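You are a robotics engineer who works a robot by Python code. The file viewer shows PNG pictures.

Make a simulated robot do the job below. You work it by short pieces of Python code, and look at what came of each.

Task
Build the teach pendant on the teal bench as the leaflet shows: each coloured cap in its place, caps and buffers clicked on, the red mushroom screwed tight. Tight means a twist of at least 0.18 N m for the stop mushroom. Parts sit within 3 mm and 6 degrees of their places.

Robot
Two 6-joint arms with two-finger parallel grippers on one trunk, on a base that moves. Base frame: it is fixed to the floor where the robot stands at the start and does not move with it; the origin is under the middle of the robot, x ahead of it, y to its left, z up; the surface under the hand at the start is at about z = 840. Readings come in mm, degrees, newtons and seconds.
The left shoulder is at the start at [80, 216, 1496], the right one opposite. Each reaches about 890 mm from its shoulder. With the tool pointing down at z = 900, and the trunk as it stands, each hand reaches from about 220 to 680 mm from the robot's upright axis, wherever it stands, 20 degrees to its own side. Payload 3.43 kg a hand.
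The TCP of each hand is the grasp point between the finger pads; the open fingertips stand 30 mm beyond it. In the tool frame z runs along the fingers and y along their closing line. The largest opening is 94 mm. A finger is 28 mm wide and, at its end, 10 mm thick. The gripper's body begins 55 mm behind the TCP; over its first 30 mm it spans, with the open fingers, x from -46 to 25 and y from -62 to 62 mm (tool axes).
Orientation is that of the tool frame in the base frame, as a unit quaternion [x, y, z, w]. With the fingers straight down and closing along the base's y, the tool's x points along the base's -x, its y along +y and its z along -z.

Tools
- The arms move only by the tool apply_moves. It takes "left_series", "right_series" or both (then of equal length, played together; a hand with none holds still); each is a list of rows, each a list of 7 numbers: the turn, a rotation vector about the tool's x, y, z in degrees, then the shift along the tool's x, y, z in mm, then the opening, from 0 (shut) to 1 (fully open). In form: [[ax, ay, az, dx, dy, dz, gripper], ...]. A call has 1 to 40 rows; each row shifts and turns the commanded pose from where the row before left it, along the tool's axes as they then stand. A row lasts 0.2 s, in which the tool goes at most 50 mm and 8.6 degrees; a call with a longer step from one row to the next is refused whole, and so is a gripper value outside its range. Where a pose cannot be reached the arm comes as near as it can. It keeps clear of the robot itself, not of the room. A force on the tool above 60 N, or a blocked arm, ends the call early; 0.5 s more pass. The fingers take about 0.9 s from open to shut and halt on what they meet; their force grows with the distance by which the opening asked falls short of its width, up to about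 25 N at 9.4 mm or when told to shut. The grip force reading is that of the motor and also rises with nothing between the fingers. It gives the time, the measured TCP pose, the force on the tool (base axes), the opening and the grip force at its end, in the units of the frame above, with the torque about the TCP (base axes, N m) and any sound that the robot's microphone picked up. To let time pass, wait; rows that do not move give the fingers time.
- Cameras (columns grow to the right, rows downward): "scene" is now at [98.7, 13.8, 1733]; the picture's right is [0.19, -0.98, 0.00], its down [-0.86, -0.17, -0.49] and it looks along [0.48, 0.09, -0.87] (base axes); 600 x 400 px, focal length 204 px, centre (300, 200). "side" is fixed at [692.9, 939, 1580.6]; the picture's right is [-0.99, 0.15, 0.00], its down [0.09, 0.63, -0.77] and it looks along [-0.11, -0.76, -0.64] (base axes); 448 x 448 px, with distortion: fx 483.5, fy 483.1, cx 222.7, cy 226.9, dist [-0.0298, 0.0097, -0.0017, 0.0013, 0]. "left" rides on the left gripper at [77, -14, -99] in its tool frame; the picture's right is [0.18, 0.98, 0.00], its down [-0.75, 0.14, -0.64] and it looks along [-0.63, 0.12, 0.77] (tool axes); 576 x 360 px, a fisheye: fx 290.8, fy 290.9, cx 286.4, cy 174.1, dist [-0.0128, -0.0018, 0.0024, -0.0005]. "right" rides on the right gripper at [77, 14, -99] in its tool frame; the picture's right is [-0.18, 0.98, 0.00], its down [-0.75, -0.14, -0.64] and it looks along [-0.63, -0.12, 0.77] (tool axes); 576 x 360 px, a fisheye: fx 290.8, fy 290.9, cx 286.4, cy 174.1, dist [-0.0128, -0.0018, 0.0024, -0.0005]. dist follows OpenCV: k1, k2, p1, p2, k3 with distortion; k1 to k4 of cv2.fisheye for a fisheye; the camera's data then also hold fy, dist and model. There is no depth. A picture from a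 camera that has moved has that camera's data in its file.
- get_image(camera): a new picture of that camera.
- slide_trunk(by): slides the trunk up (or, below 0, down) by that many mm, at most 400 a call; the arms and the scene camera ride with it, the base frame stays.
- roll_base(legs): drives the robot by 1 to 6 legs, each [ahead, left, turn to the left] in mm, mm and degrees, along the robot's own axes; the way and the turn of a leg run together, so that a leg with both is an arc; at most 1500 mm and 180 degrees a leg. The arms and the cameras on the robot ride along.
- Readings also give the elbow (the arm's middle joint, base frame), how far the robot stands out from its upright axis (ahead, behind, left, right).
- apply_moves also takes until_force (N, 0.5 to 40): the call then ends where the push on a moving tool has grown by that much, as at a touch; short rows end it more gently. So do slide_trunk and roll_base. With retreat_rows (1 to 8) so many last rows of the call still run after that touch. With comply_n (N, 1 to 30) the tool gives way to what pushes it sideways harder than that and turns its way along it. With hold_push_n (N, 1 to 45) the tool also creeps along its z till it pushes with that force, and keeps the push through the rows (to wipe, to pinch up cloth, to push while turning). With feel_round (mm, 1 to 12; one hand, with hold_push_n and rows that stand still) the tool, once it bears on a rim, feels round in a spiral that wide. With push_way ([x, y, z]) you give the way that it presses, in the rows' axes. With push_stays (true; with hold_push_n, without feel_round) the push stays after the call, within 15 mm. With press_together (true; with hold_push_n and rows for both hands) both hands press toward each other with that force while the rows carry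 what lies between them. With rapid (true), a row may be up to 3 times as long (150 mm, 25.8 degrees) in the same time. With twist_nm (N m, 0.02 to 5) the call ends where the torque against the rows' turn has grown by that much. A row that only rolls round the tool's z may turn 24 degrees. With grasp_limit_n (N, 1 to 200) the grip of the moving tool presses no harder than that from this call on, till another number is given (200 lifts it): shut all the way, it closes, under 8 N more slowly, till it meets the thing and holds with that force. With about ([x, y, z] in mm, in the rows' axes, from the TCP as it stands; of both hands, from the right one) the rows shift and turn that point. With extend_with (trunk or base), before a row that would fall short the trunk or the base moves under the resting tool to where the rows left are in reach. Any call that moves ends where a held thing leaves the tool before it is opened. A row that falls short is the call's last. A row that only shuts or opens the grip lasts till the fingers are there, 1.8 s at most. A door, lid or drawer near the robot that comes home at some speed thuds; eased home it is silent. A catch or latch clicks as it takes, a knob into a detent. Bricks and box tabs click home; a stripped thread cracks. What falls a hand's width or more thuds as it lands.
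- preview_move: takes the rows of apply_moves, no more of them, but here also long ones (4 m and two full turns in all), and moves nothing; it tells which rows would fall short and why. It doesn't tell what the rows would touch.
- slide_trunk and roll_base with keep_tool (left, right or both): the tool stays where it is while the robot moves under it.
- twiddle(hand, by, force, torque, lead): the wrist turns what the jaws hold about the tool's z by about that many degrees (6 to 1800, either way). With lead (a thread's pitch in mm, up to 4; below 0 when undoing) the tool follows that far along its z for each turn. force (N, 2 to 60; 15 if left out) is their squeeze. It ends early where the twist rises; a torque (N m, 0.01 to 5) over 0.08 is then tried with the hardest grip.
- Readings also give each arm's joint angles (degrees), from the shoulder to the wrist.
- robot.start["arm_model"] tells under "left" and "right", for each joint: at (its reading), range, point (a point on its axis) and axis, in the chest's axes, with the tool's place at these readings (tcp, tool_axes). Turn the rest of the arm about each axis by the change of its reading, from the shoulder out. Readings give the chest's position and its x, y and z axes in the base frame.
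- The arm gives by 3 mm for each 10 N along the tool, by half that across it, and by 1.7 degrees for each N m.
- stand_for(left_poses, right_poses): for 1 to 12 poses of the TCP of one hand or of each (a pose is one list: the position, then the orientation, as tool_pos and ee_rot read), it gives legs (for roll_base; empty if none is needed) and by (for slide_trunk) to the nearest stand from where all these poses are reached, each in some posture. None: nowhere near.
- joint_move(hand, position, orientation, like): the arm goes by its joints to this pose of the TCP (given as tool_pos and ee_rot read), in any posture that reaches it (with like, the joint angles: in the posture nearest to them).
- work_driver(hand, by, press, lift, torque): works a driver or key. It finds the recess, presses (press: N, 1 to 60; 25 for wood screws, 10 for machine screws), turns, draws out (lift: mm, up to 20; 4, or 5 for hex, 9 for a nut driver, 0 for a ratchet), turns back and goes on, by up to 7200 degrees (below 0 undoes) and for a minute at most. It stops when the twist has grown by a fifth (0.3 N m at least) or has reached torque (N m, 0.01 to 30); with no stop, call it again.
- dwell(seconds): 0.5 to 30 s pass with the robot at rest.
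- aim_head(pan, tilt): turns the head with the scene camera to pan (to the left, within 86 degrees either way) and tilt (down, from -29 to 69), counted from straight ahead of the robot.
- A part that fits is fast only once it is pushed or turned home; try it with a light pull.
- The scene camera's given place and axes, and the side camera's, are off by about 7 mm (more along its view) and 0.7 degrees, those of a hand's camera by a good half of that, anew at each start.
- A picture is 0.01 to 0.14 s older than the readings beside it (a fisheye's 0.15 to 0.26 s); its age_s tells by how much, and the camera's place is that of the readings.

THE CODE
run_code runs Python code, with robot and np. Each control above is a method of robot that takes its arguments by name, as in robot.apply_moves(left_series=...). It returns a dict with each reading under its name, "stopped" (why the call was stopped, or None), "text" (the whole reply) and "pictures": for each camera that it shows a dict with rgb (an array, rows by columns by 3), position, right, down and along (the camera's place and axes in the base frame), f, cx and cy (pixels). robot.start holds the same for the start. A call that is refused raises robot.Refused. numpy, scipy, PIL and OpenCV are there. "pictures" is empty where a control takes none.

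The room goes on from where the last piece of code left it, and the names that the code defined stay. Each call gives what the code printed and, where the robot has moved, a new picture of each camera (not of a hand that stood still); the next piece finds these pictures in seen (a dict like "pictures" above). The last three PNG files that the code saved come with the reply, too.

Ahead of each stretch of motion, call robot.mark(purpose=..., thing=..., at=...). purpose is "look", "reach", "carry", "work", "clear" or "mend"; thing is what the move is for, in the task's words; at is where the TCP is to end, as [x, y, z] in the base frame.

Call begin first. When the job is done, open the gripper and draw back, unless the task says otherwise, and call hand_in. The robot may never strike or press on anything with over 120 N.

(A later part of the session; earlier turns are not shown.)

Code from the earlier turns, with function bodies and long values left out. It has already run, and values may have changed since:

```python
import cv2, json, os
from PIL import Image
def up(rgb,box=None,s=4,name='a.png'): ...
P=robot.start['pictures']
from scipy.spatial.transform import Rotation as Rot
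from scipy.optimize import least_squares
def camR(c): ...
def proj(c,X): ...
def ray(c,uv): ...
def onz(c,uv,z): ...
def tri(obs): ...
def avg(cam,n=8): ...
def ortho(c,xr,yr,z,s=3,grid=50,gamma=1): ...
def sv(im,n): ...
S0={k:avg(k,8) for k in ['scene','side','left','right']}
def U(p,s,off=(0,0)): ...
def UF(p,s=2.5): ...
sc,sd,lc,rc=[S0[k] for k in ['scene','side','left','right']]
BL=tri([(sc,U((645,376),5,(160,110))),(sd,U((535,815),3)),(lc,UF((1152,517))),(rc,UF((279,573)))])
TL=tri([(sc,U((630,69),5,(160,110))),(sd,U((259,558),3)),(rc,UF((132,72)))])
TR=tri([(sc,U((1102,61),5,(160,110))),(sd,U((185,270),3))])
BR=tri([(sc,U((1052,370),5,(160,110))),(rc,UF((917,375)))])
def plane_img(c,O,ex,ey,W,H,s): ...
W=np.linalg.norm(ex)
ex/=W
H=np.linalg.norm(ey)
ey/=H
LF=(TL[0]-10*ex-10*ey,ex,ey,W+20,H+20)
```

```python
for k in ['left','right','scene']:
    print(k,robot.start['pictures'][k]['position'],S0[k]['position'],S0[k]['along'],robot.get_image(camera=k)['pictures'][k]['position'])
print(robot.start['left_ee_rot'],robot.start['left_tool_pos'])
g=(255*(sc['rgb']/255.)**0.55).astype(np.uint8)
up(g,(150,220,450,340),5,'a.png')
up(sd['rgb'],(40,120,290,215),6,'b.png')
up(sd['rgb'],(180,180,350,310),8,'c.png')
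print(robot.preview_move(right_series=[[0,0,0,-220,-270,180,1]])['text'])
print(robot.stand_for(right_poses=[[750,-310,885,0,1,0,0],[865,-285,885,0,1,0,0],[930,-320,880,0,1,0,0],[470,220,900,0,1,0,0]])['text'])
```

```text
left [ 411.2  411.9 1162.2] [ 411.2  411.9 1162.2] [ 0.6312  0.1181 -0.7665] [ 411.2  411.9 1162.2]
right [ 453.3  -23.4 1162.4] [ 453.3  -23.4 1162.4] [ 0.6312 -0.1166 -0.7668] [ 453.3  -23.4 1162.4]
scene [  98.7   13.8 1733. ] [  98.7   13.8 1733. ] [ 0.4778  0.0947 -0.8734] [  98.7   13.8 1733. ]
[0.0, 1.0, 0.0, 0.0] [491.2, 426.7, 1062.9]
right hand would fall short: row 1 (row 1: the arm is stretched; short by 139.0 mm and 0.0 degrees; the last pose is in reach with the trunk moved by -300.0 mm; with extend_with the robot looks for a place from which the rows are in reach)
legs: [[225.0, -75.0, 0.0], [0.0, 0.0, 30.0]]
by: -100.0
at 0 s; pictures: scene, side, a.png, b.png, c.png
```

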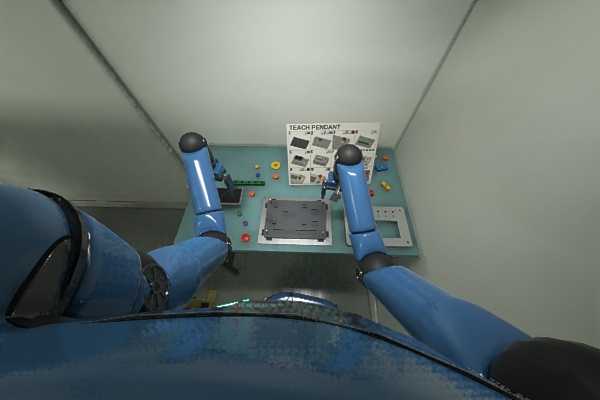

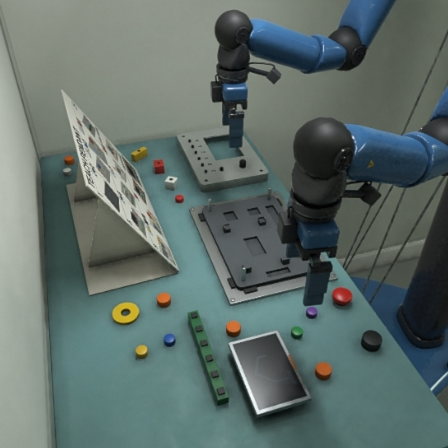

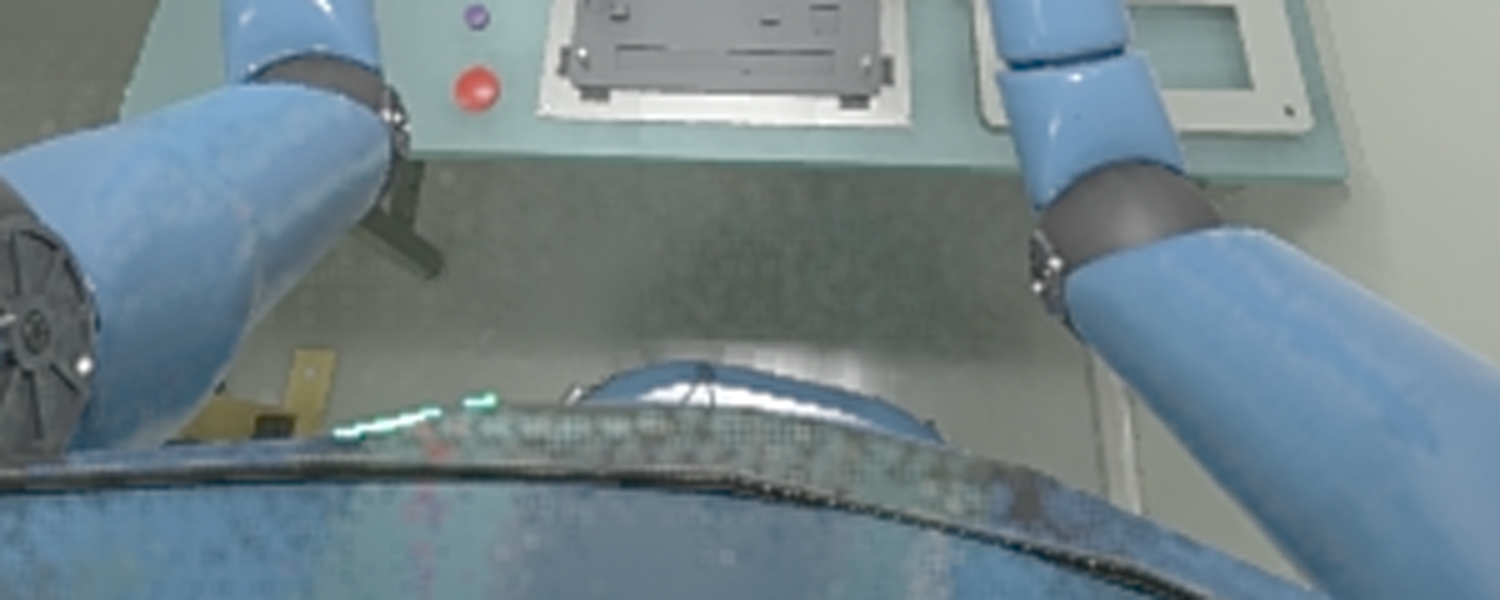

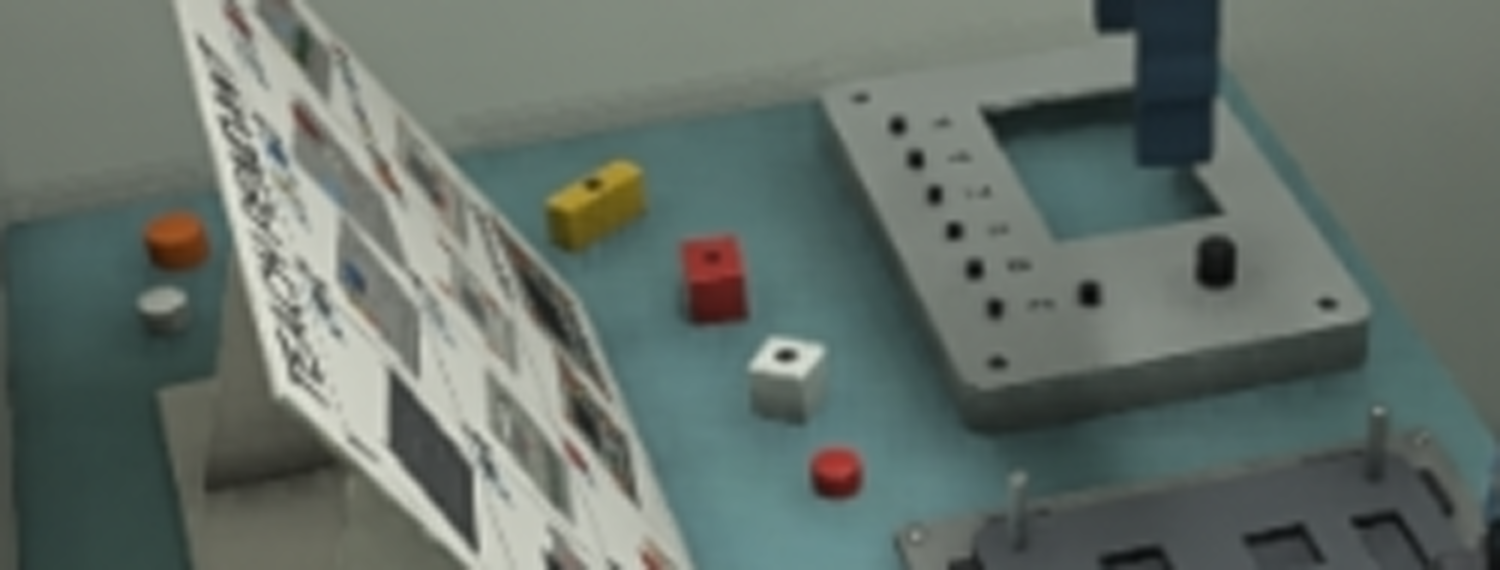

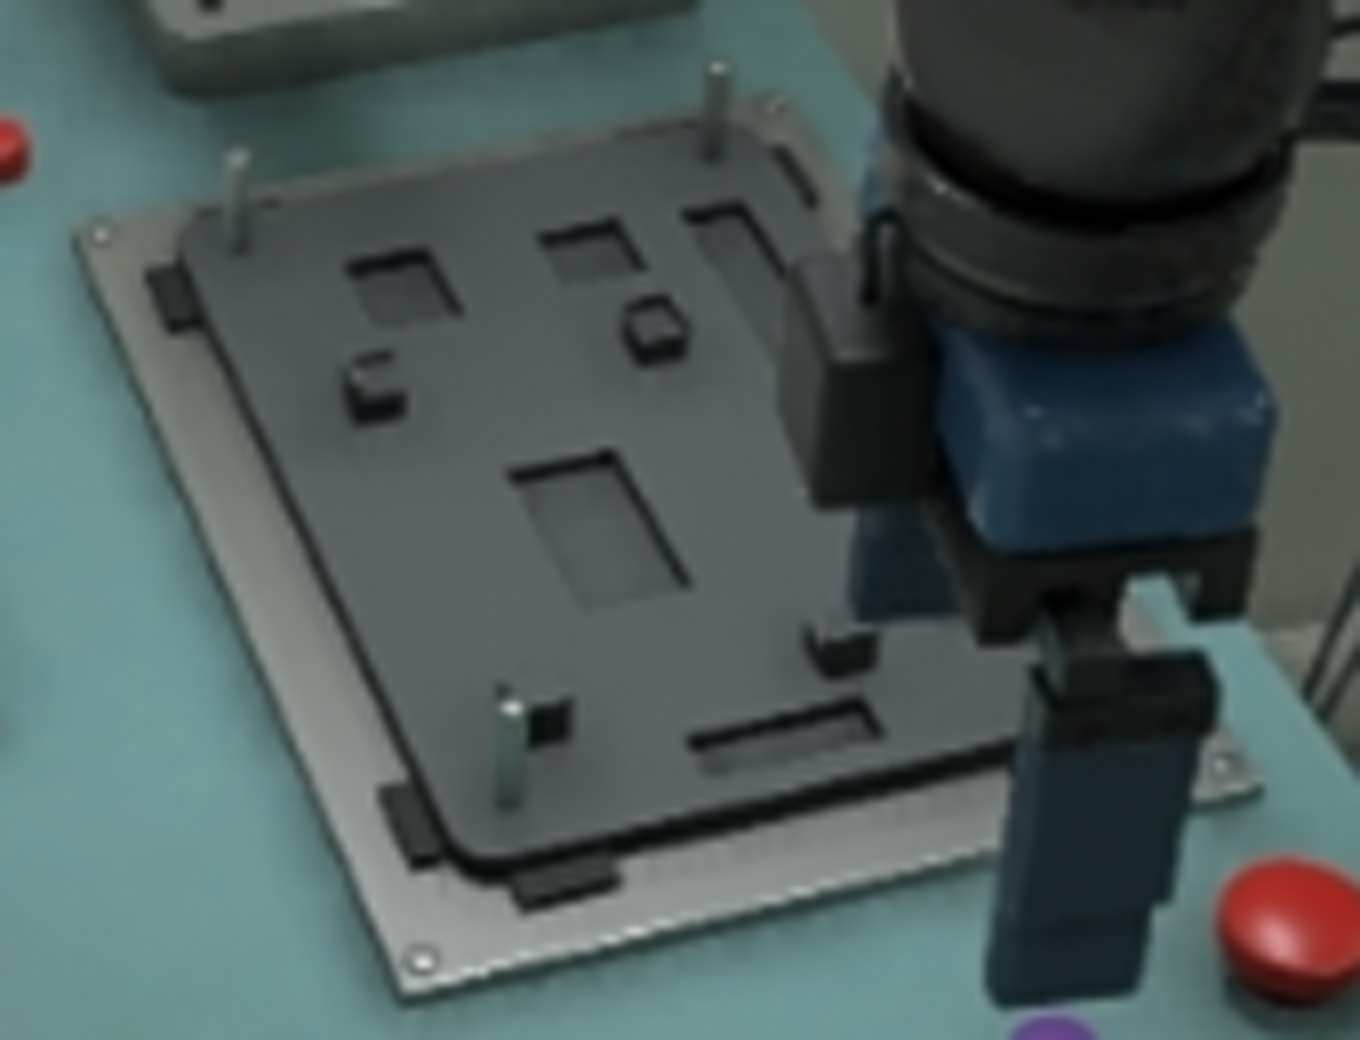

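```python
def blob(c,uv,r,thr=0.5,dbg=None):
    # centroid of a coloured thing against the teal bench
    S=6; x0,y0=int(round(uv[0]-r)),int(round(uv[1]-r)); n=int(2*r+1)
    pad=cv2.copyMakeBorder(c['rgb'],60,60,60,60,cv2.BORDER_REPLICATE)
    im=cv2.resize(pad[y0+60:y0+60+n,x0+60:x0+60+n],None,fx=S,fy=S,interpolation=cv2.INTER_CUBIC)
    f=im.astype(float)
    bg=np.median(np.concatenate([f[0],f[-1],f[:,0],f[:,-1]]),0); b=bg/np.linalg.norm(bg)
    res=f-(f@b)[...,None]*b; d=np.linalg.norm(res,axis=2)/(np.linalg.norm(f,axis=2)+60)
    m=len(d)//2; ref=np.median(d[m-S:m+S,m-S:m+S])
    mask=(d>thr*ref).astype(np.uint8); nl,lab=cv2.connectedComponents(mask); mask=lab==lab[m,m]
    ys,xs=np.nonzero(mask)
    if dbg is not None:
        cs,_=cv2.findContours(mask.astype(np.uint8),0,1); im=cv2.drawContours(im.copy(),cs,-1,(255,255,255),1); dbg.append(cv2.resize(im,(150,150)))
    return np.array([(xs.mean()+0.5)/S-0.5+x0,(ys.mean()+0.5)/S-0.5+y0])
def tile(L,n=9):
    L=L+[np.zeros_like(L[0])]*((-len(L))%n)
    return np.vstack([np.hstack(L[i:i+n]) for i in range(0,len(L),n)])
A=lambda p:U(p,5,(160,110)); B=lambda p:U(p,3)
seeds={
 'ycap':dict(scene=(A((485,284)),5),side=(B((425,1055)),10),left=(UF((853,375)),11),right=(UF((90,501)),9)),
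 'bcap':dict(scene=(A((489,324)),5),side=(B((508,1020)),10),left=(UF((880,437)),11),right=(UF((87,556)),9)),
 'gcap':dict(scene=(A((398,519)),5),side=(B((891,997)),10),left=(UF((805,835)),14)),
 'pcap':dict(scene=(A((427,567)),5),side=(B((935,938)),8)),
 'rcap':dict(side=(B((538,597)),8),right=(UF((723,544)),14)),
 'o1':dict(scene=(A((580,333)),6),side=(B((492,899)),11),right=(UF((186,534)),13)),
 'o2':dict(scene=(A((459,418)),6),side=(B((700,985)),11),left=(UF((884,612)),16),right=(UF((51,714)),13)),
 'o3':dict(side=(B((970,1112)),12),left=(UF((591,848)),17)),
 'o4':dict(scene=(A((1128,238)),5),side=(B((207,480)),7)),
 'mush':dict(scene=(A((427,638)),7),side=(B((1026,888)),13)),
 'yblk':dict(scene=(A((1128,382)),8),side=(B((418,462)),11)),
}
dbg=[];OB={}
for k,v in seeds.items():
    OB[k]={cn:blob(S0[cn],uv,r,dbg=dbg) for cn,(uv,r) in v.items()}
C8=lambda p:U(p,8,(180,180)); C6=lambda p:U(p,6,(40,120))
OB['scrFL']=dict(side=C8((422,961)),left=UF((1017,647)),right=UF((119,733)))
OB['scrFR']=dict(side=C8((101,235)),left=UF((1394,602)),right=UF((636,604)))
OB['pinFL']=dict(side=C8((512,709)),left=UF((1129,667)),right=UF((111,754)),scene=A((553,449)))
OB['pinFR']=dict(side=C8((237,157)),left=UF((1425,619)),right=UF((568,646)))
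OB['wblk']=dict(side=C6((786,355)),right=UF((833,481)))
OB['hole1']=dict(side=C6((997,362)),right=UF((848,638)))
OB['hole2']=dict(side=C6((861,98)),right=UF((1193,490)),scene=A((1200,502)))
OB['lfBL']=dict(scene=A((645,376)),side=B((535,815)),left=UF((1152,517)),right=UF((279,573)))
OB['lfTL']=dict(scene=A((630,69)),side=B((259,558)),right=UF((132,72)))
OB['lfTR']=dict(scene=A((1102,61)),side=B((185,270)))
sv(tile(dbg),'a.png')
def pert(c,d):
    c=dict(c); R=Rot.from_rotvec(np.radians(d[3:])).as_matrix()
    c['position']=c['position']+d[:3]
    for k in ['right','down','along']: c[k]=R@c[k]
    return c
names=list(OB); cams=['scene','side','left','right']
X0=np.array([tri([(S0[c],uv) for c,uv in OB[k].items()])[0] for k in names])
sig=np.array([[5,5,5,.5,.5,.5]]*2+[[2.5,2.5,2.5,.3,.3,.3]]*2)
def res(p):
    D=p[:24].reshape(4,6); X=p[24:].reshape(-1,3); cs={n:pert(S0[n],d) for n,d in zip(cams,D)}
    r=[(D/sig).ravel()]
    for k,x in zip(names,X):
        for c,uv in OB[k].items(): r.append((proj(cs[c],x)-uv)/0.4)
    for grp in (['ycap','bcap','gcap','pcap','rcap'],['o1','o2','o3','o4'],['scrFL','scrFR'],['pinFL','pinFR'],['hole1','hole2'],['lfTL','lfTR']):
        z=np.array([X[names.index(g),2] for g in grp]); r.append((z-z.mean())/0.5)
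    return np.concatenate(r)
s=least_squares(res,np.r_[np.zeros(24),X0.ravel()],loss='soft_l1')
D0=s.x[:24].reshape(4,6); print(np.round(D0,2),s.cost)
C0={n:pert(S0[n],d) for n,d in zip(cams,D0)}
PT={k:x for k,x in zip(names,s.x[24:].reshape(-1,3))}
for k in names: print(k,PT[k].round(1),[np.round(proj(C0[c],PT[k])-uv,1).tolist() for c,uv in OB[k].items()])
```

```text
[[10.71  1.04 -8.29  0.43 -0.44 -0.07]
 [ 0.59  0.7   0.03  0.19 -0.1   0.29]
 [-1.72  2.08  3.14  0.09  0.02 -0.11]
 [ 0.14 -3.46 -0.96 -0.39 -0.06 -0.04]] 12.316470194622841
ycap [765.8 392.8 842.1] [[0.0, 0.0], [0.0, 0.2], [-0.2, -0.0], [0.0, 0.1]]
bcap [714.  373.2 841.8] [[-0.1, -0.1], [0.1, -0.0], [-0.1, 0.0], [0.2, 0.1]]
gcap [474.1 390.6 842. ] [[0.1, -0.0], [-0.2, -0.1], [0.1, -0.1]]
pcap [432.1 346.8 842.1] [[0.1, 0.0], [0.0, 0.0]]
rcap [662.4 -67.9 842.1] [[-0.1, 0.2], [-0.0, -0.0]]
o1 [719.2 273.5 843.8] [[0.0, 0.1], [0.1, 0.0], [0.0, 0.1]]
o2 [591.8 365.6 843.8] [[0.1, 0.1], [-0.1, 0.2], [-0.1, -0.1], [0.1, 0.1]]
o3 [450.1 480.4 843.8] [[-0.1, -0.0], [0.0, -0.0]]
o4 [ 961.7 -298.   843.8] [[0.0, -0.1], [0.0, 0.0]]
mush [362.3 321.  850. ] [[0.1, -0.1], [0.0, 0.0]]
yblk [ 761.6 -295.2  847.6] [[-0.1, 0.1], [-0.1, -0.0]]
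scrFL [581.3 293.9 843.5] [[0.1, -0.2], [0.2, 0.2], [-0.2, -0.1]]
scrFR [633.6 -18.3 843.4] [[-0.2, -0.5], [0.0, -0.3], [0.1, 0.0]]
pinFL [552.2 253.1 887.9] [[0.1, 0.1], [-0.1, 0.0], [-0.0, 0.0], [-0.5, -0.0]]
pinFR [592.6  11.3 888. ] [[0.2, 0.5], [-0.1, 0.1], [-0.0, 0.0]]
wblk [ 678.4 -130.7  861.3] [[0.1, 0.1], [-0.0, 0.1]]
hole1 [ 587.4 -112.5  861. ] [[0.0, 0.1], [-0.0, 0.0]]
hole2 [ 627.8 -356.3  861. ] [[-0.1, -0.1], [-0.0, -0.1], [-0.1, -0.1]]
lfBL [683.7 192.4 838.6] [[0.3, -0.3], [0.2, -0.2], [0.3, 0.2], [-0.1, -0.2]]
lfTL [ 830.3  226.1 1101.9] [[0.0, 0.0], [-0.1, -0.2], [0.1, -0.1]]
lfTR [ 917.7 -186.  1102. ] [[-0.0, 0.2], [-0.1, -0.0]]
at 0 s; pictures: a.png
```

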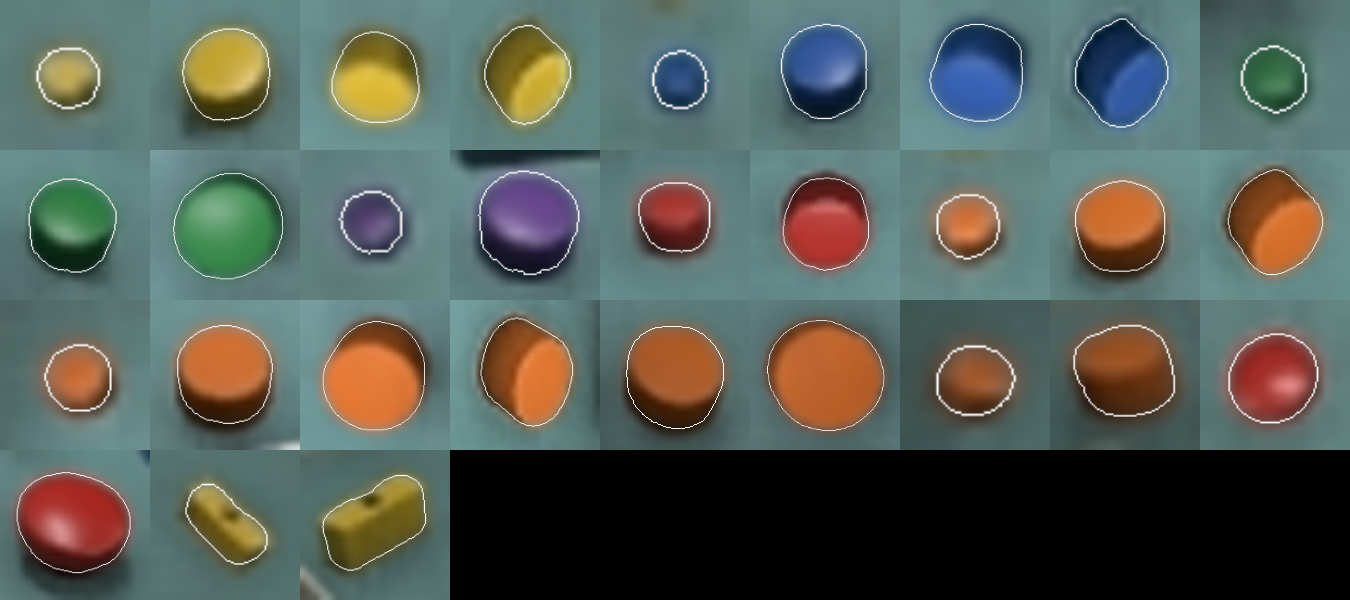

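```python
TH=9.5
def Rz(a): return Rot.from_euler('z',a,degrees=True).as_matrix()
def ortho2(c,O,th,ur,vr,z,s=3,grid=20,gamma=1,gain=1):
    us=ur[1]-(np.arange(int((ur[1]-ur[0])*s)))/s; vs=vr[1]-(np.arange(int((vr[1]-vr[0])*s)))/s
    V,Uu=np.meshgrid(vs,us); R=Rz(th)
    X=np.stack([Uu,V,np.zeros_like(V)],-1)@R.T+np.array([O[0],O[1],z])
    uv=proj(c,X).astype(np.float32)
    im=cv2.remap(c['rgb'],uv[...,0],uv[...,1],cv2.INTER_CUBIC)
    if gamma!=1 or gain!=1: im=np.clip(gain*255*(im/255.)**gamma,0,255).astype(np.uint8)
    if grid:
        for x in np.arange(np.ceil(ur[0]/grid)*grid,ur[1],grid):
            r=int(round((ur[1]-x)*s)); cv2.putText(im,str(int(x)),(2,r+4),0,0.4,(255,255,0),1)
            for y in np.arange(np.ceil(vr[0]/grid)*grid,vr[1],grid):
                q=int(round((vr[1]-y)*s)); cv2.drawMarker(im,(q,r),(255,255,0),cv2.MARKER_CROSS,3,1)
        for y in np.arange(np.ceil(vr[0]/grid)*grid,vr[1],grid):
            q=int(round((vr[1]-y)*s)); cv2.putText(im,str(int(y)),(q-12,12),0,0.4,(255,255,0),1)
    return im
sv(ortho2(C0['scene'],(0,0),TH,(300,1050),(-560,620),838,1.25,50),'a.png')
sv(ortho2(C0['side'],(0,0),TH,(300,1050),(-560,620),838,1.25,50),'b.png')
sv(ortho2(C0['right'],(0,0),TH,(380,760),(-520,-100),861,3,20),'c.png')
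Bn=lambda X:(Rz(-TH)@np.asarray(X,float))
for k in names: print(k,Bn(PT[k]).round(1))
print('wcap',Bn(onz(C0['side'],C6((163,309)),842)), 'blue',Bn(onz(C0['scene'],A((1108,288)),846)))
print('base front',onz(C0['scene'],U((700,362),5,(150,220)),250),'leg foot',Bn(onz(C0['scene'],U((437,272),5,(150,220)),20)),'yellow',Bn(onz(C0['scene'],U((330,352),5,(150,220)),10)),'skirt',Bn(onz(C0['scene'],U((1090,360),5,(150,220)),0)),Bn(onz(C0['scene'],U((1110,500),5,(150,220)),0)))
```

```text
ycap [820.2 261.  842.1]
bcap [765.8 250.3 841.8]
gcap [532.1 307.  842. ]
pcap [483.4 270.7 842.1]
rcap [ 642.1 -176.3  842.1]
o1 [754.5 151.1 843.8]
o2 [644.1 262.9 843.8]
o3 [523.2 399.5 843.8]
o4 [ 899.4 -452.7  843.8]
mush [410.3 256.8 850. ]
yblk [ 702.4 -416.8  847.6]
scrFL [621.8 193.9 843.5]
scrFR [ 621.9 -122.6  843.4]
pinFL [586.4 158.5 887.9]
pinFR [586.3 -86.7 888. ]
wblk [ 647.6 -240.9  861.3]
hole1 [ 560.8 -207.9  861. ]
hole2 [ 560.4 -455.   861. ]
lfBL [706.1  76.9 838.6]
lfTL [ 856.2   86.  1101.9]
lfTR [ 874.4 -334.9 1102. ]
wcap [ 909.94330337 -396.16898081  842.        ] blue [ 826.64870936 -418.68316564  846.        ]
base front [232.14948071 117.84579609 250.        ] leg foot [389.36840868 516.92855704  20.        ] yellow [268.8450313  664.30975691  10.        ] skirt [ 291.68535489 -510.40528554    0.        ] [ 105.08233362 -514.31957085    0.        ]
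at 0 s; pictures: a.png, b.png, c.png
```

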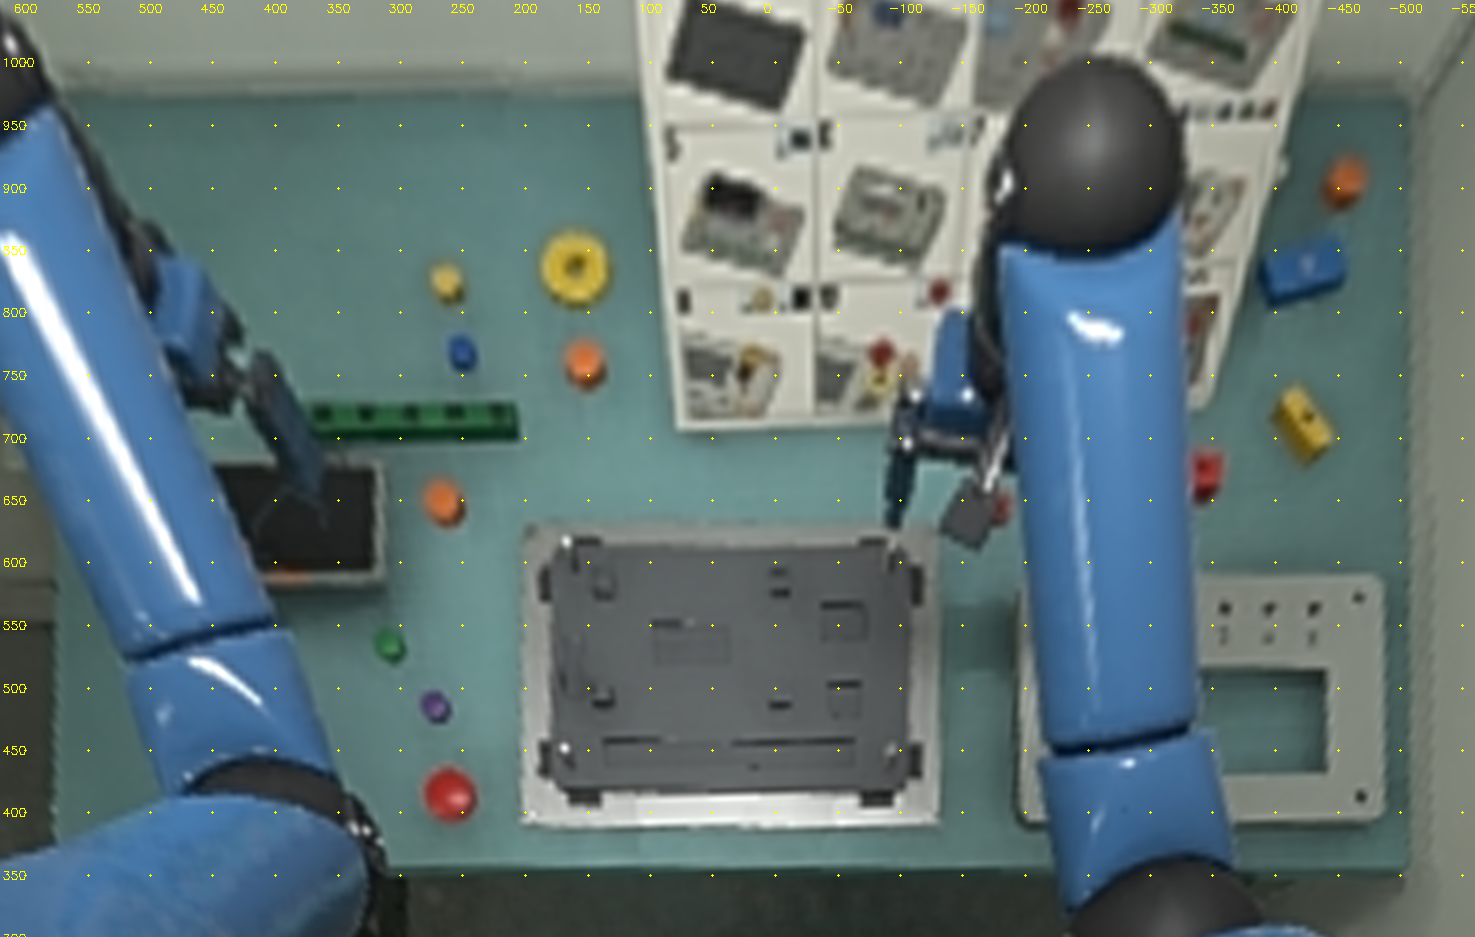

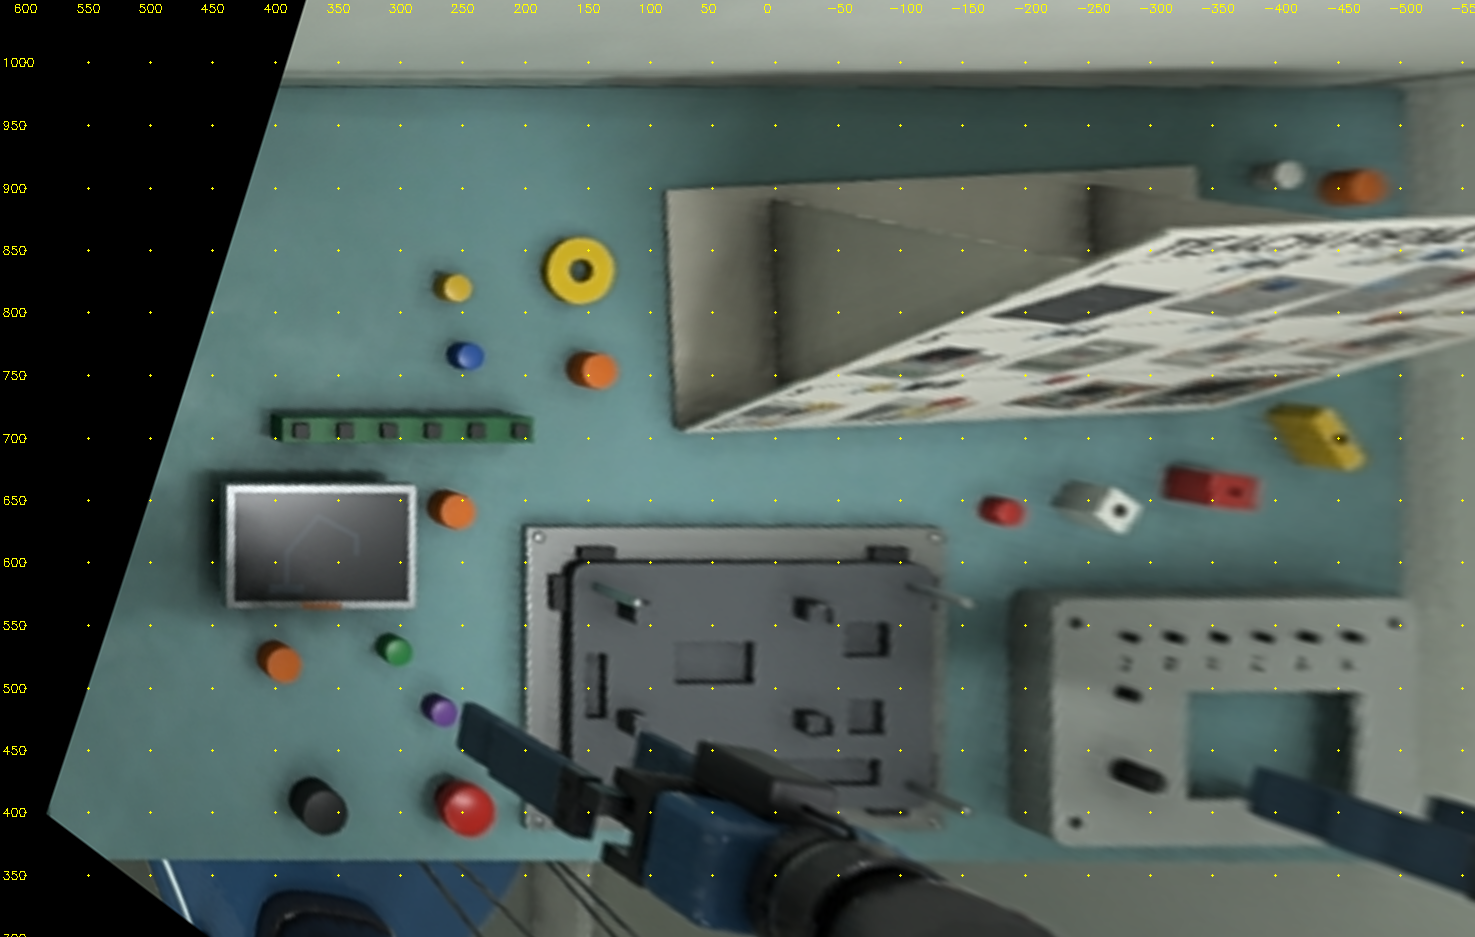

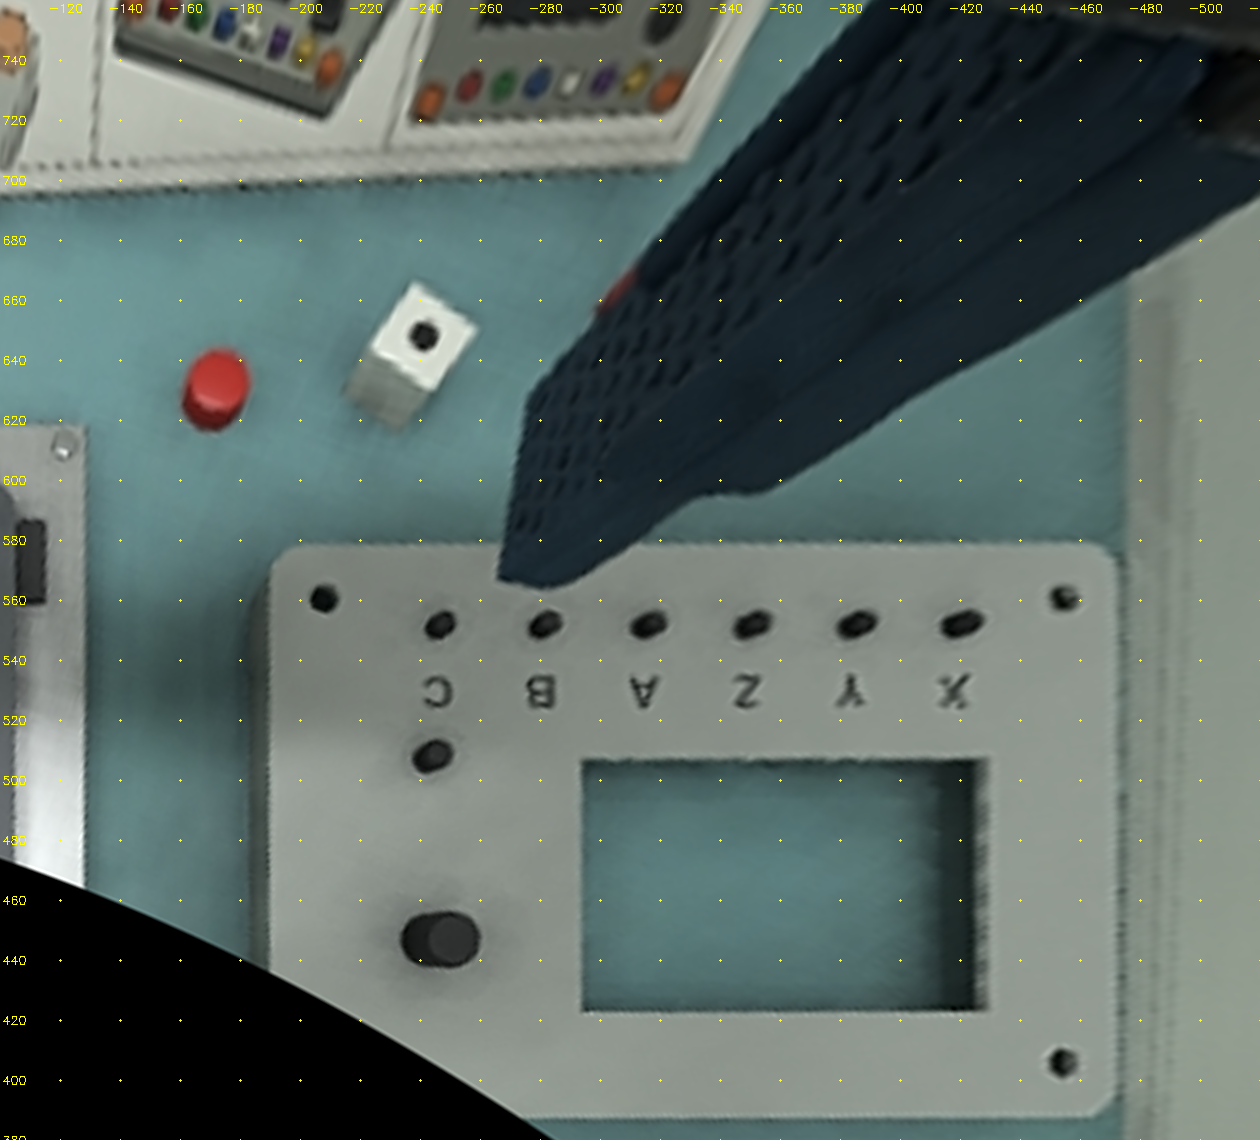

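```python
cs=C0['side']
im=cv2.resize(cs['rgb'],None,fx=3,fy=3,interpolation=cv2.INTER_CUBIC); im=(255*(im/255.)**0.6).astype(np.uint8)
def poly(im,c,X,s,col=(255,255,0),off=(0,0),closed=False):
    p=(proj(c,np.array(X,float))+0.5-np.array(off))*s-0.5
    cv2.polylines(im,[np.round(p*16).astype(np.int32)],closed,col,1,cv2.LINE_AA,4)
def circ(c,r,n=48):
    t=np.linspace(0,2*np.pi,n+1); return np.array(c,float)+np.stack([r*np.cos(t),r*np.sin(t),0*t],-1)
poly(im,cs,[[0,0,z] for z in range(0,1300,100)],3)
for z in (250,500,840): poly(im,cs,circ([0,0,z],70),3)
poly(im,cs,circ([0,0,250],260),3,(255,0,0))
for h in ['left','right']:
    T=np.array(robot.start[h+'_tool_pos'])
    for dz in (-30,0,55,85,135,205,245): poly(im,cs,circ(T+[0,0,dz],40),3,(0,255,0))
sv(im,'a.png')
AM=robot.start['arm_model']
def fk(h,q):
    m=AM[h]; R=np.eye(3); t=np.zeros(3); pts=[]
    for i in range(7):
        p=np.array(m['point'][i]); pts.append(R@p+t)
        a=np.array(m['axis'][i])
        if np.linalg.norm(a)>0.5:
            Ri=Rot.from_rotvec(a/np.linalg.norm(a)*np.radians(q[i]-m['at'][i])).as_matrix()
            t=t+R@(p-Ri@p); R=R@Ri
    return R@np.array(m['tcp'])+t, R@np.array(m['tool_axes']).T, np.array(pts)
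def ik(h,p,R,q0=None):
    m=AM[h]; q0=np.array(m['at'] if q0 is None else q0,float); idx=[0,1,3,4,5,6]
    def f(x):
        q=q0.copy(); q[idx]=x; pp,RR,_=fk(h,q)
        return np.r_[pp-p,200*Rot.from_matrix(RR@R.T).as_rotvec()]
    s=least_squares(f,q0[idx]); q=q0.copy(); q[idx]=s.x
    return q,np.linalg.norm(s.fun)
RD=np.diag([-1.,1,-1])
def Rt(yaw): return Rz(TH+yaw)@RD      # tool down, yaw counted from the bench axes
def W_(u,v,z): return Rz(TH)@np.array([u,v,z],float)
def test(stand,items):
    u0,v0,hd,hz=stand; Rc=Rz(TH+hd); pc=W_(u0,v0,hz)
    for h,n,u,v,z,yaw in items:
        q,e=ik(h,Rc.T@(W_(u,v,z)-pc),Rc.T@Rt(yaw)); el=Bn(Rc@fk(h,q)[2][3]+pc)
        lo,hi=np.array(AM[h]['range']).T
        print(h[0],n.ljust(8),q.round(0),'err',round(e),'elbow',el.round(0),'' if np.all((q>=lo-.1)&(q<=hi+.1)) and e<1 else '<<<')
items=[('right','yblk',702,-417,872,30),('right','blue',827,-419,872,-70),('right','slotY',505,160,890,0),('right','slotYup',505,160,950,0),('right','wpock',485,-55,950,0),('right','shell',543,-325,885,-90),('right','shellP',448,30,950,90),('right','o4',899,-453,872,0),('right','wcap',910,-396,872,0),('right','capX',440,125,930,0),
('left','ring',833,160,870,0),('left','ycap',820,261,870,0),('left','mush',410,257,880,0),('left','knob',405,375,880,0),('left','strip',445,35,940,-90),('left','capC',440,-50,930,-45),('left','stud',547,-55,960,-45)]
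test((190,-30,0,1400),items)
```

```text
r yblk     [ 22.  18.   0.  81.  -0. -99. -52.] err 0 elbow [ 405. -299. 1066.] 
r blue     [ 17.  43.   0.  38.  -0. -81.  53.] err 0 elbow [ 533. -328. 1162.] 
r slotY    [ -60.   19.    0.   83.    0. -101.   60.] err 0 elbow [ 345. -116. 1068.] 
r slotYup  [ -60.   20.    0.   91.    0. -112.   60.] err 0 elbow [ 350. -107. 1073.] 
r wpock    [ -42.   -7.    0.  126.    0. -119.   42.] err 0 elbow [ 263. -252. 1036.] <<<
r shell    [  16.  -11.    0.  117.   -0. -106.   74.] err 0 elbow [ 240. -237. 1037.] 
r shellP   [ -57.   -1.    0.  119.    0. -118.  -33.] err 0 elbow [ 287. -220. 1037.] <<<
r o4       [ 18.  57.   0.  12.  -0. -62. -18.] err 40 elbow [ 578. -347. 1235.] <<<
r wcap     [ 13.  57.   0.  12.  -0. -63. -13.] err 36 elbow [ 585. -320. 1234.] <<<
r capX     [ -65.   10.    0.  102.    0. -112.   65.] err 0 elbow [ 311. -155. 1050.] 
l ring     [ -3.  37.   0.  48.   0. -86.   3.] err 0 elbow [ 519.  174. 1135.] 
l ycap     [  8.  35.   0.  52.   0. -87.  -8.] err 0 elbow [ 507.  218. 1126.] 
l mush     [ 27. -32.   0. 131.   0. -99. -27.] err 0 elbow [ 125.  112. 1074.] 
l knob     [  54.  -19.    0.  123.   -0. -104.  -54.] err 0 elbow [ 221.  117. 1046.] 
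l strip    [ -41.  -17.    0.  132.    0. -115.  -49.] err 0 elbow [ 215.  232. 1043.] <<<
l capC     [ -54.   -8.    0.  123.    0. -115.    9.] err 0 elbow [ 262.  196. 1036.] 
l stud     [ -41.    5.    0.  114.    0. -119.   -4.] err 0 elbow [ 324.  139. 1043.] <<<
at 0 s; pictures: a.png
```

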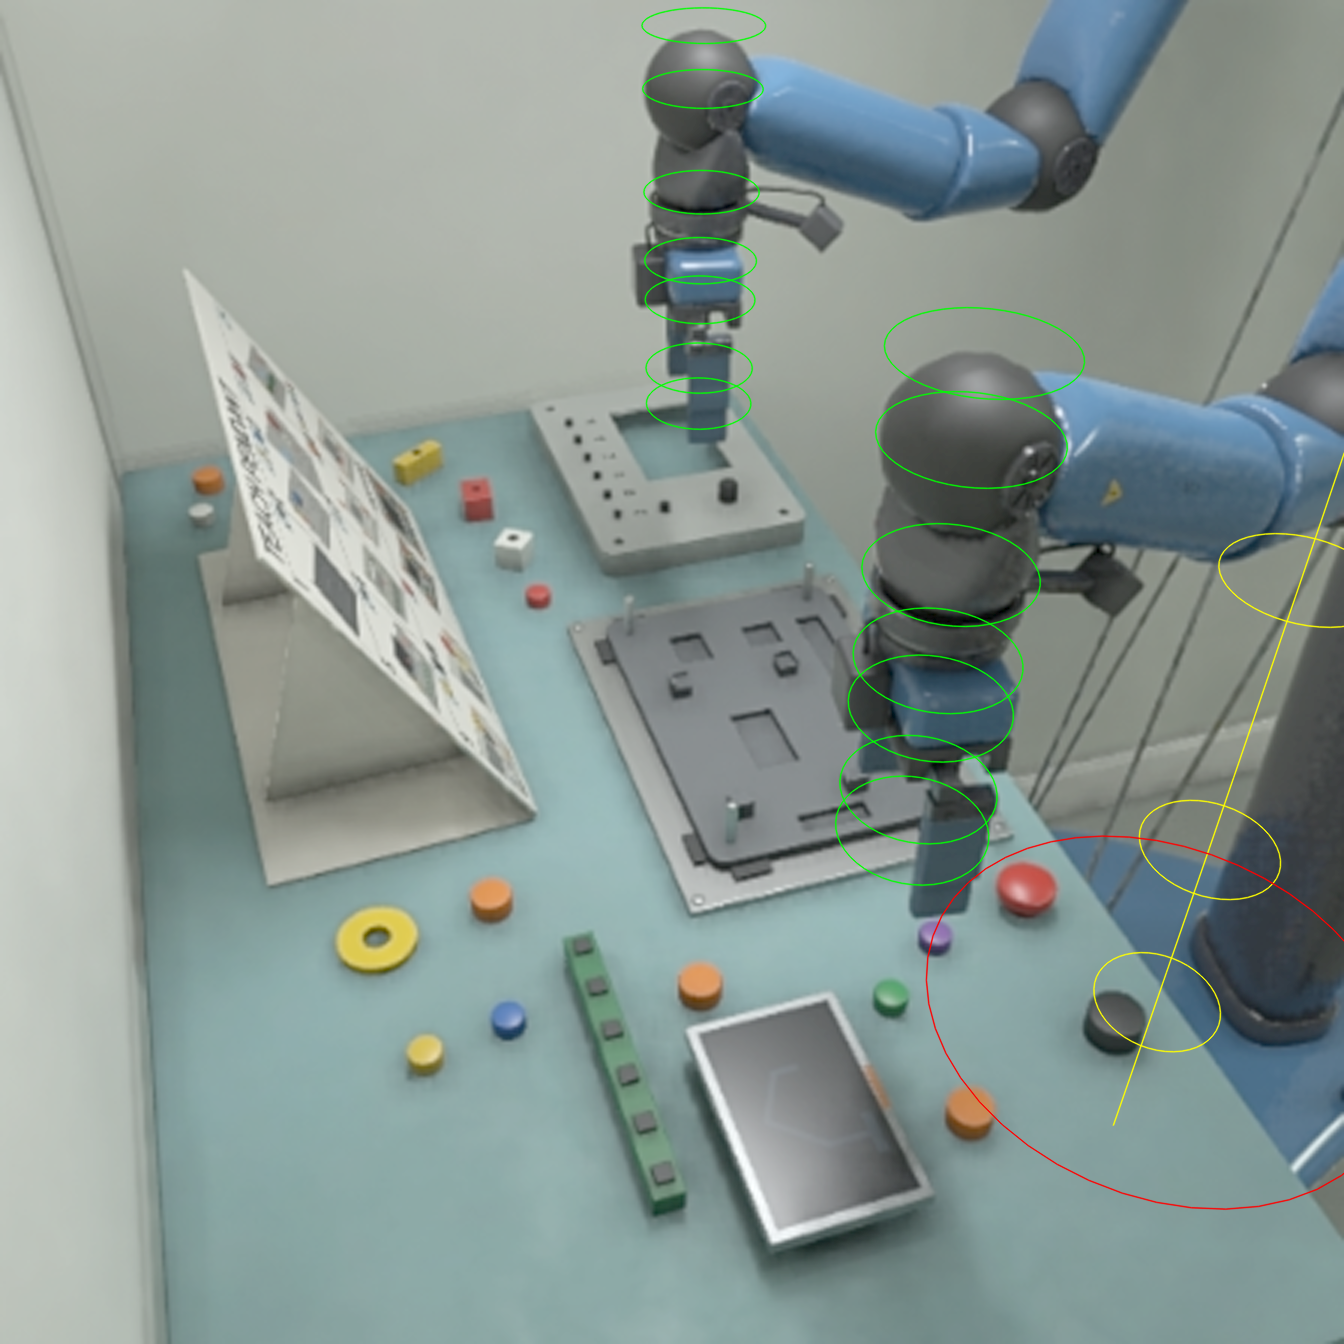

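```python
def sf(stand,items):
    u0,v0,hd,hz=stand; Rc=Rz(TH+hd); pc=W_(u0,v0,hz); out=[]
    for h,n,u,v,z,yaw in items:
        p=Rc.T@(W_(u,v,z)-pc)+np.array([0.1,0.5,1494.9]); q=Rot.from_matrix(Rc.T@Rt(yaw)).as_quat()
        r=robot.stand_for(**{h+'_poses':[list(map(float,np.r_[p,q]))]})
        if r.get('legs') or r.get('by'): out.append((n,r.get('legs'),r.get('by')))
    print(stand,out)
import time; t=time.time()
for st in [(230,-50,0,1440),(200,-50,0,1420),(260,-60,0,1460)]:
    sf(st,items); print(time.time()-t)
test((230,-50,0,1440),items)
def onplane(c,uv,p0,n):
    d=ray(c,uv); t=((np.array(p0)-c['position'])@n)/(d@n); return c['position']+d*t
for p in [(1033,808),(1140,552),(1340,105),(1090,870),(1215,565),(1112,905),(1330,535)]:
    X=onplane(cs,B(p),W_(0,-520,0),W_(0,1,0)); print(Bn(X).round(0),proj(C0['scene'],X).round(0))
```

```text
(230, -50, 0, 1440) [('yblk', [], -100.0), ('blue', [[75.0, 0.0, 0.0]], -100.0), ('slotY', [[0.0, 0.0, 15.0]], 0.0), ('slotYup', [[0.0, 0.0, 15.0]], 0.0), ('shellP', [[-75.0, 0.0, 0.0]], 0.0), ('o4', [[150.0, 0.0, 0.0]], -100.0), ('wcap', [[150.0, 0.0, 0.0]], -100.0), ('capX', [[0.0, 150.0, 0.0]], 0.0), ('ring', [[75.0, 0.0, 0.0]], -100.0), ('ycap', [[75.0, 0.0, 0.0]], -100.0), ('mush', [[0.0, 75.0, 0.0]], 0.0), ('knob', [[0.0, -75.0, 0.0]], 0.0)]
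6.1978654861450195
(200, -50, 0, 1420) [('yblk', [], -100.0), ('blue', [[150.0, 0.0, 0.0]], 0.0), ('slotY', [[0.0, 0.0, 15.0]], 0.0), ('slotYup', [[0.0, 0.0, 15.0]], 0.0), ('shellP', [[0.0, 75.0, 0.0]], 0.0), ('o4', [[150.0, -75.0, 0.0]], -100.0), ('wcap', [[150.0, -75.0, 0.0]], -100.0), ('capX', [[-75.0, 75.0, 0.0]], 0.0), ('ring', [[75.0, 0.0, 0.0]], -100.0), ('ycap', [[75.0, 0.0, 0.0]], -100.0), ('mush', [[0.0, 75.0, 0.0]], 0.0), ('knob', [[0.0, -75.0, 0.0]], 0.0), ('stud', [[75.0, -75.0, 0.0]], 0.0)]
12.654242277145386
(260, -60, 0, 1460) [('blue', [[75.0, 0.0, 0.0]], -100.0), ('slotY', [[0.0, 150.0, 0.0]], 0.0), ('slotYup', [[-75.0, 75.0, 0.0]], 0.0), ('shellP', [[-75.0, 0.0, 0.0]], 0.0), ('o4', [[150.0, 0.0, 0.0]], -100.0), ('wcap', [[150.0, 0.0, 0.0]], -100.0), ('capX', [[-75.0, 150.0, 0.0]], 0.0), ('ring', [[75.0, 0.0, 0.0]], -100.0), ('ycap', [[75.0, 0.0, 0.0]], -100.0), ('mush', [[-75.0, 75.0, 0.0]], 0.0), ('knob', [[0.0, -75.0, 0.0]], 0.0), ('capC', [[-75.0, 0.0, 0.0]], 0.0)]
17.87932562828064
r yblk     [ 21.  10.   0.  84.  -0. -94. -51.] err 0 elbow [ 404. -302. 1090.] 
r blue     [ 17.  33.   0.  49.  -0. -82.  53.] err 0 elbow [ 530. -331. 1158.] 
r slotY    [-65.  18.   0.  76.   0. -94.  65.] err 0 elbow [ 372. -130. 1108.] 
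r slotYup  [ -65.   19.    0.   86.    0. -105.   65.] err 0 elbow [ 373. -128. 1109.] 
r wpock    [ -50.  -12.    0.  122.    0. -111.   50.] err 0 elbow [ 287. -294. 1078.] 
r shell    [ 14. -18.   0. 116.  -0. -98.  76.] err 0 elbow [ 233. -246. 1084.] 
r shellP   [ -65.   -3.    0.  114.    0. -111.  -25.] err 0 elbow [ 317. -251. 1076.] 
r o4       [ 18.  53.   0.  12.  -0. -61. -18.] err 25 elbow [ 607. -360. 1252.] <<<
r wcap     [ 12.  53.   0.  12.  -0. -61. -12.] err 22 elbow [ 614. -332. 1251.] <<<
r capX     [ -72.    9.    0.   96.    0. -105.   72.] err 0 elbow [ 340. -175. 1089.] 
l ring     [ -1.  30.   0.  55.   0. -84.   1.] err 0 elbow [ 521.  163. 1143.] 
l ycap     [ 11.  29.   0.  56.   0. -85. -11.] err 0 elbow [ 512.  203. 1140.] 
l mush     [ 42. -36.   0. 125.  -0. -90. -42.] err 0 elbow [ 176.   43. 1124.] 
l knob     [ 66. -20.   0. 116.  -0. -96. -66.] err 0 elbow [ 273.   84. 1087.] 
l strip    [ -44.  -26.    0.  131.    0. -105.  -46.] err 0 elbow [ 217.  255. 1099.] 
l capC     [ 121.  -95.    0.  122.   -0.  -27. -166.] err 0 elbow [ 498. -146. 1434.] <<<
l stud     [ -43.   -3.    0.  116.    0. -113.   -2.] err 0 elbow [ 322.  154. 1076.] 
[-168. -520.   15.] [379. 368.]
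[-247. -520.  473.] [416. 413.]
[-366. -520. 1048.] [603. 654.]
[-305. -520. -169.] [374. 387.]
[-377. -520.  423.] [418. 451.]
[-371. -520. -277.] [370. 395.]
[-563. -520.  435.] [433. 524.]
at 0 s; pictures: scene, side
```

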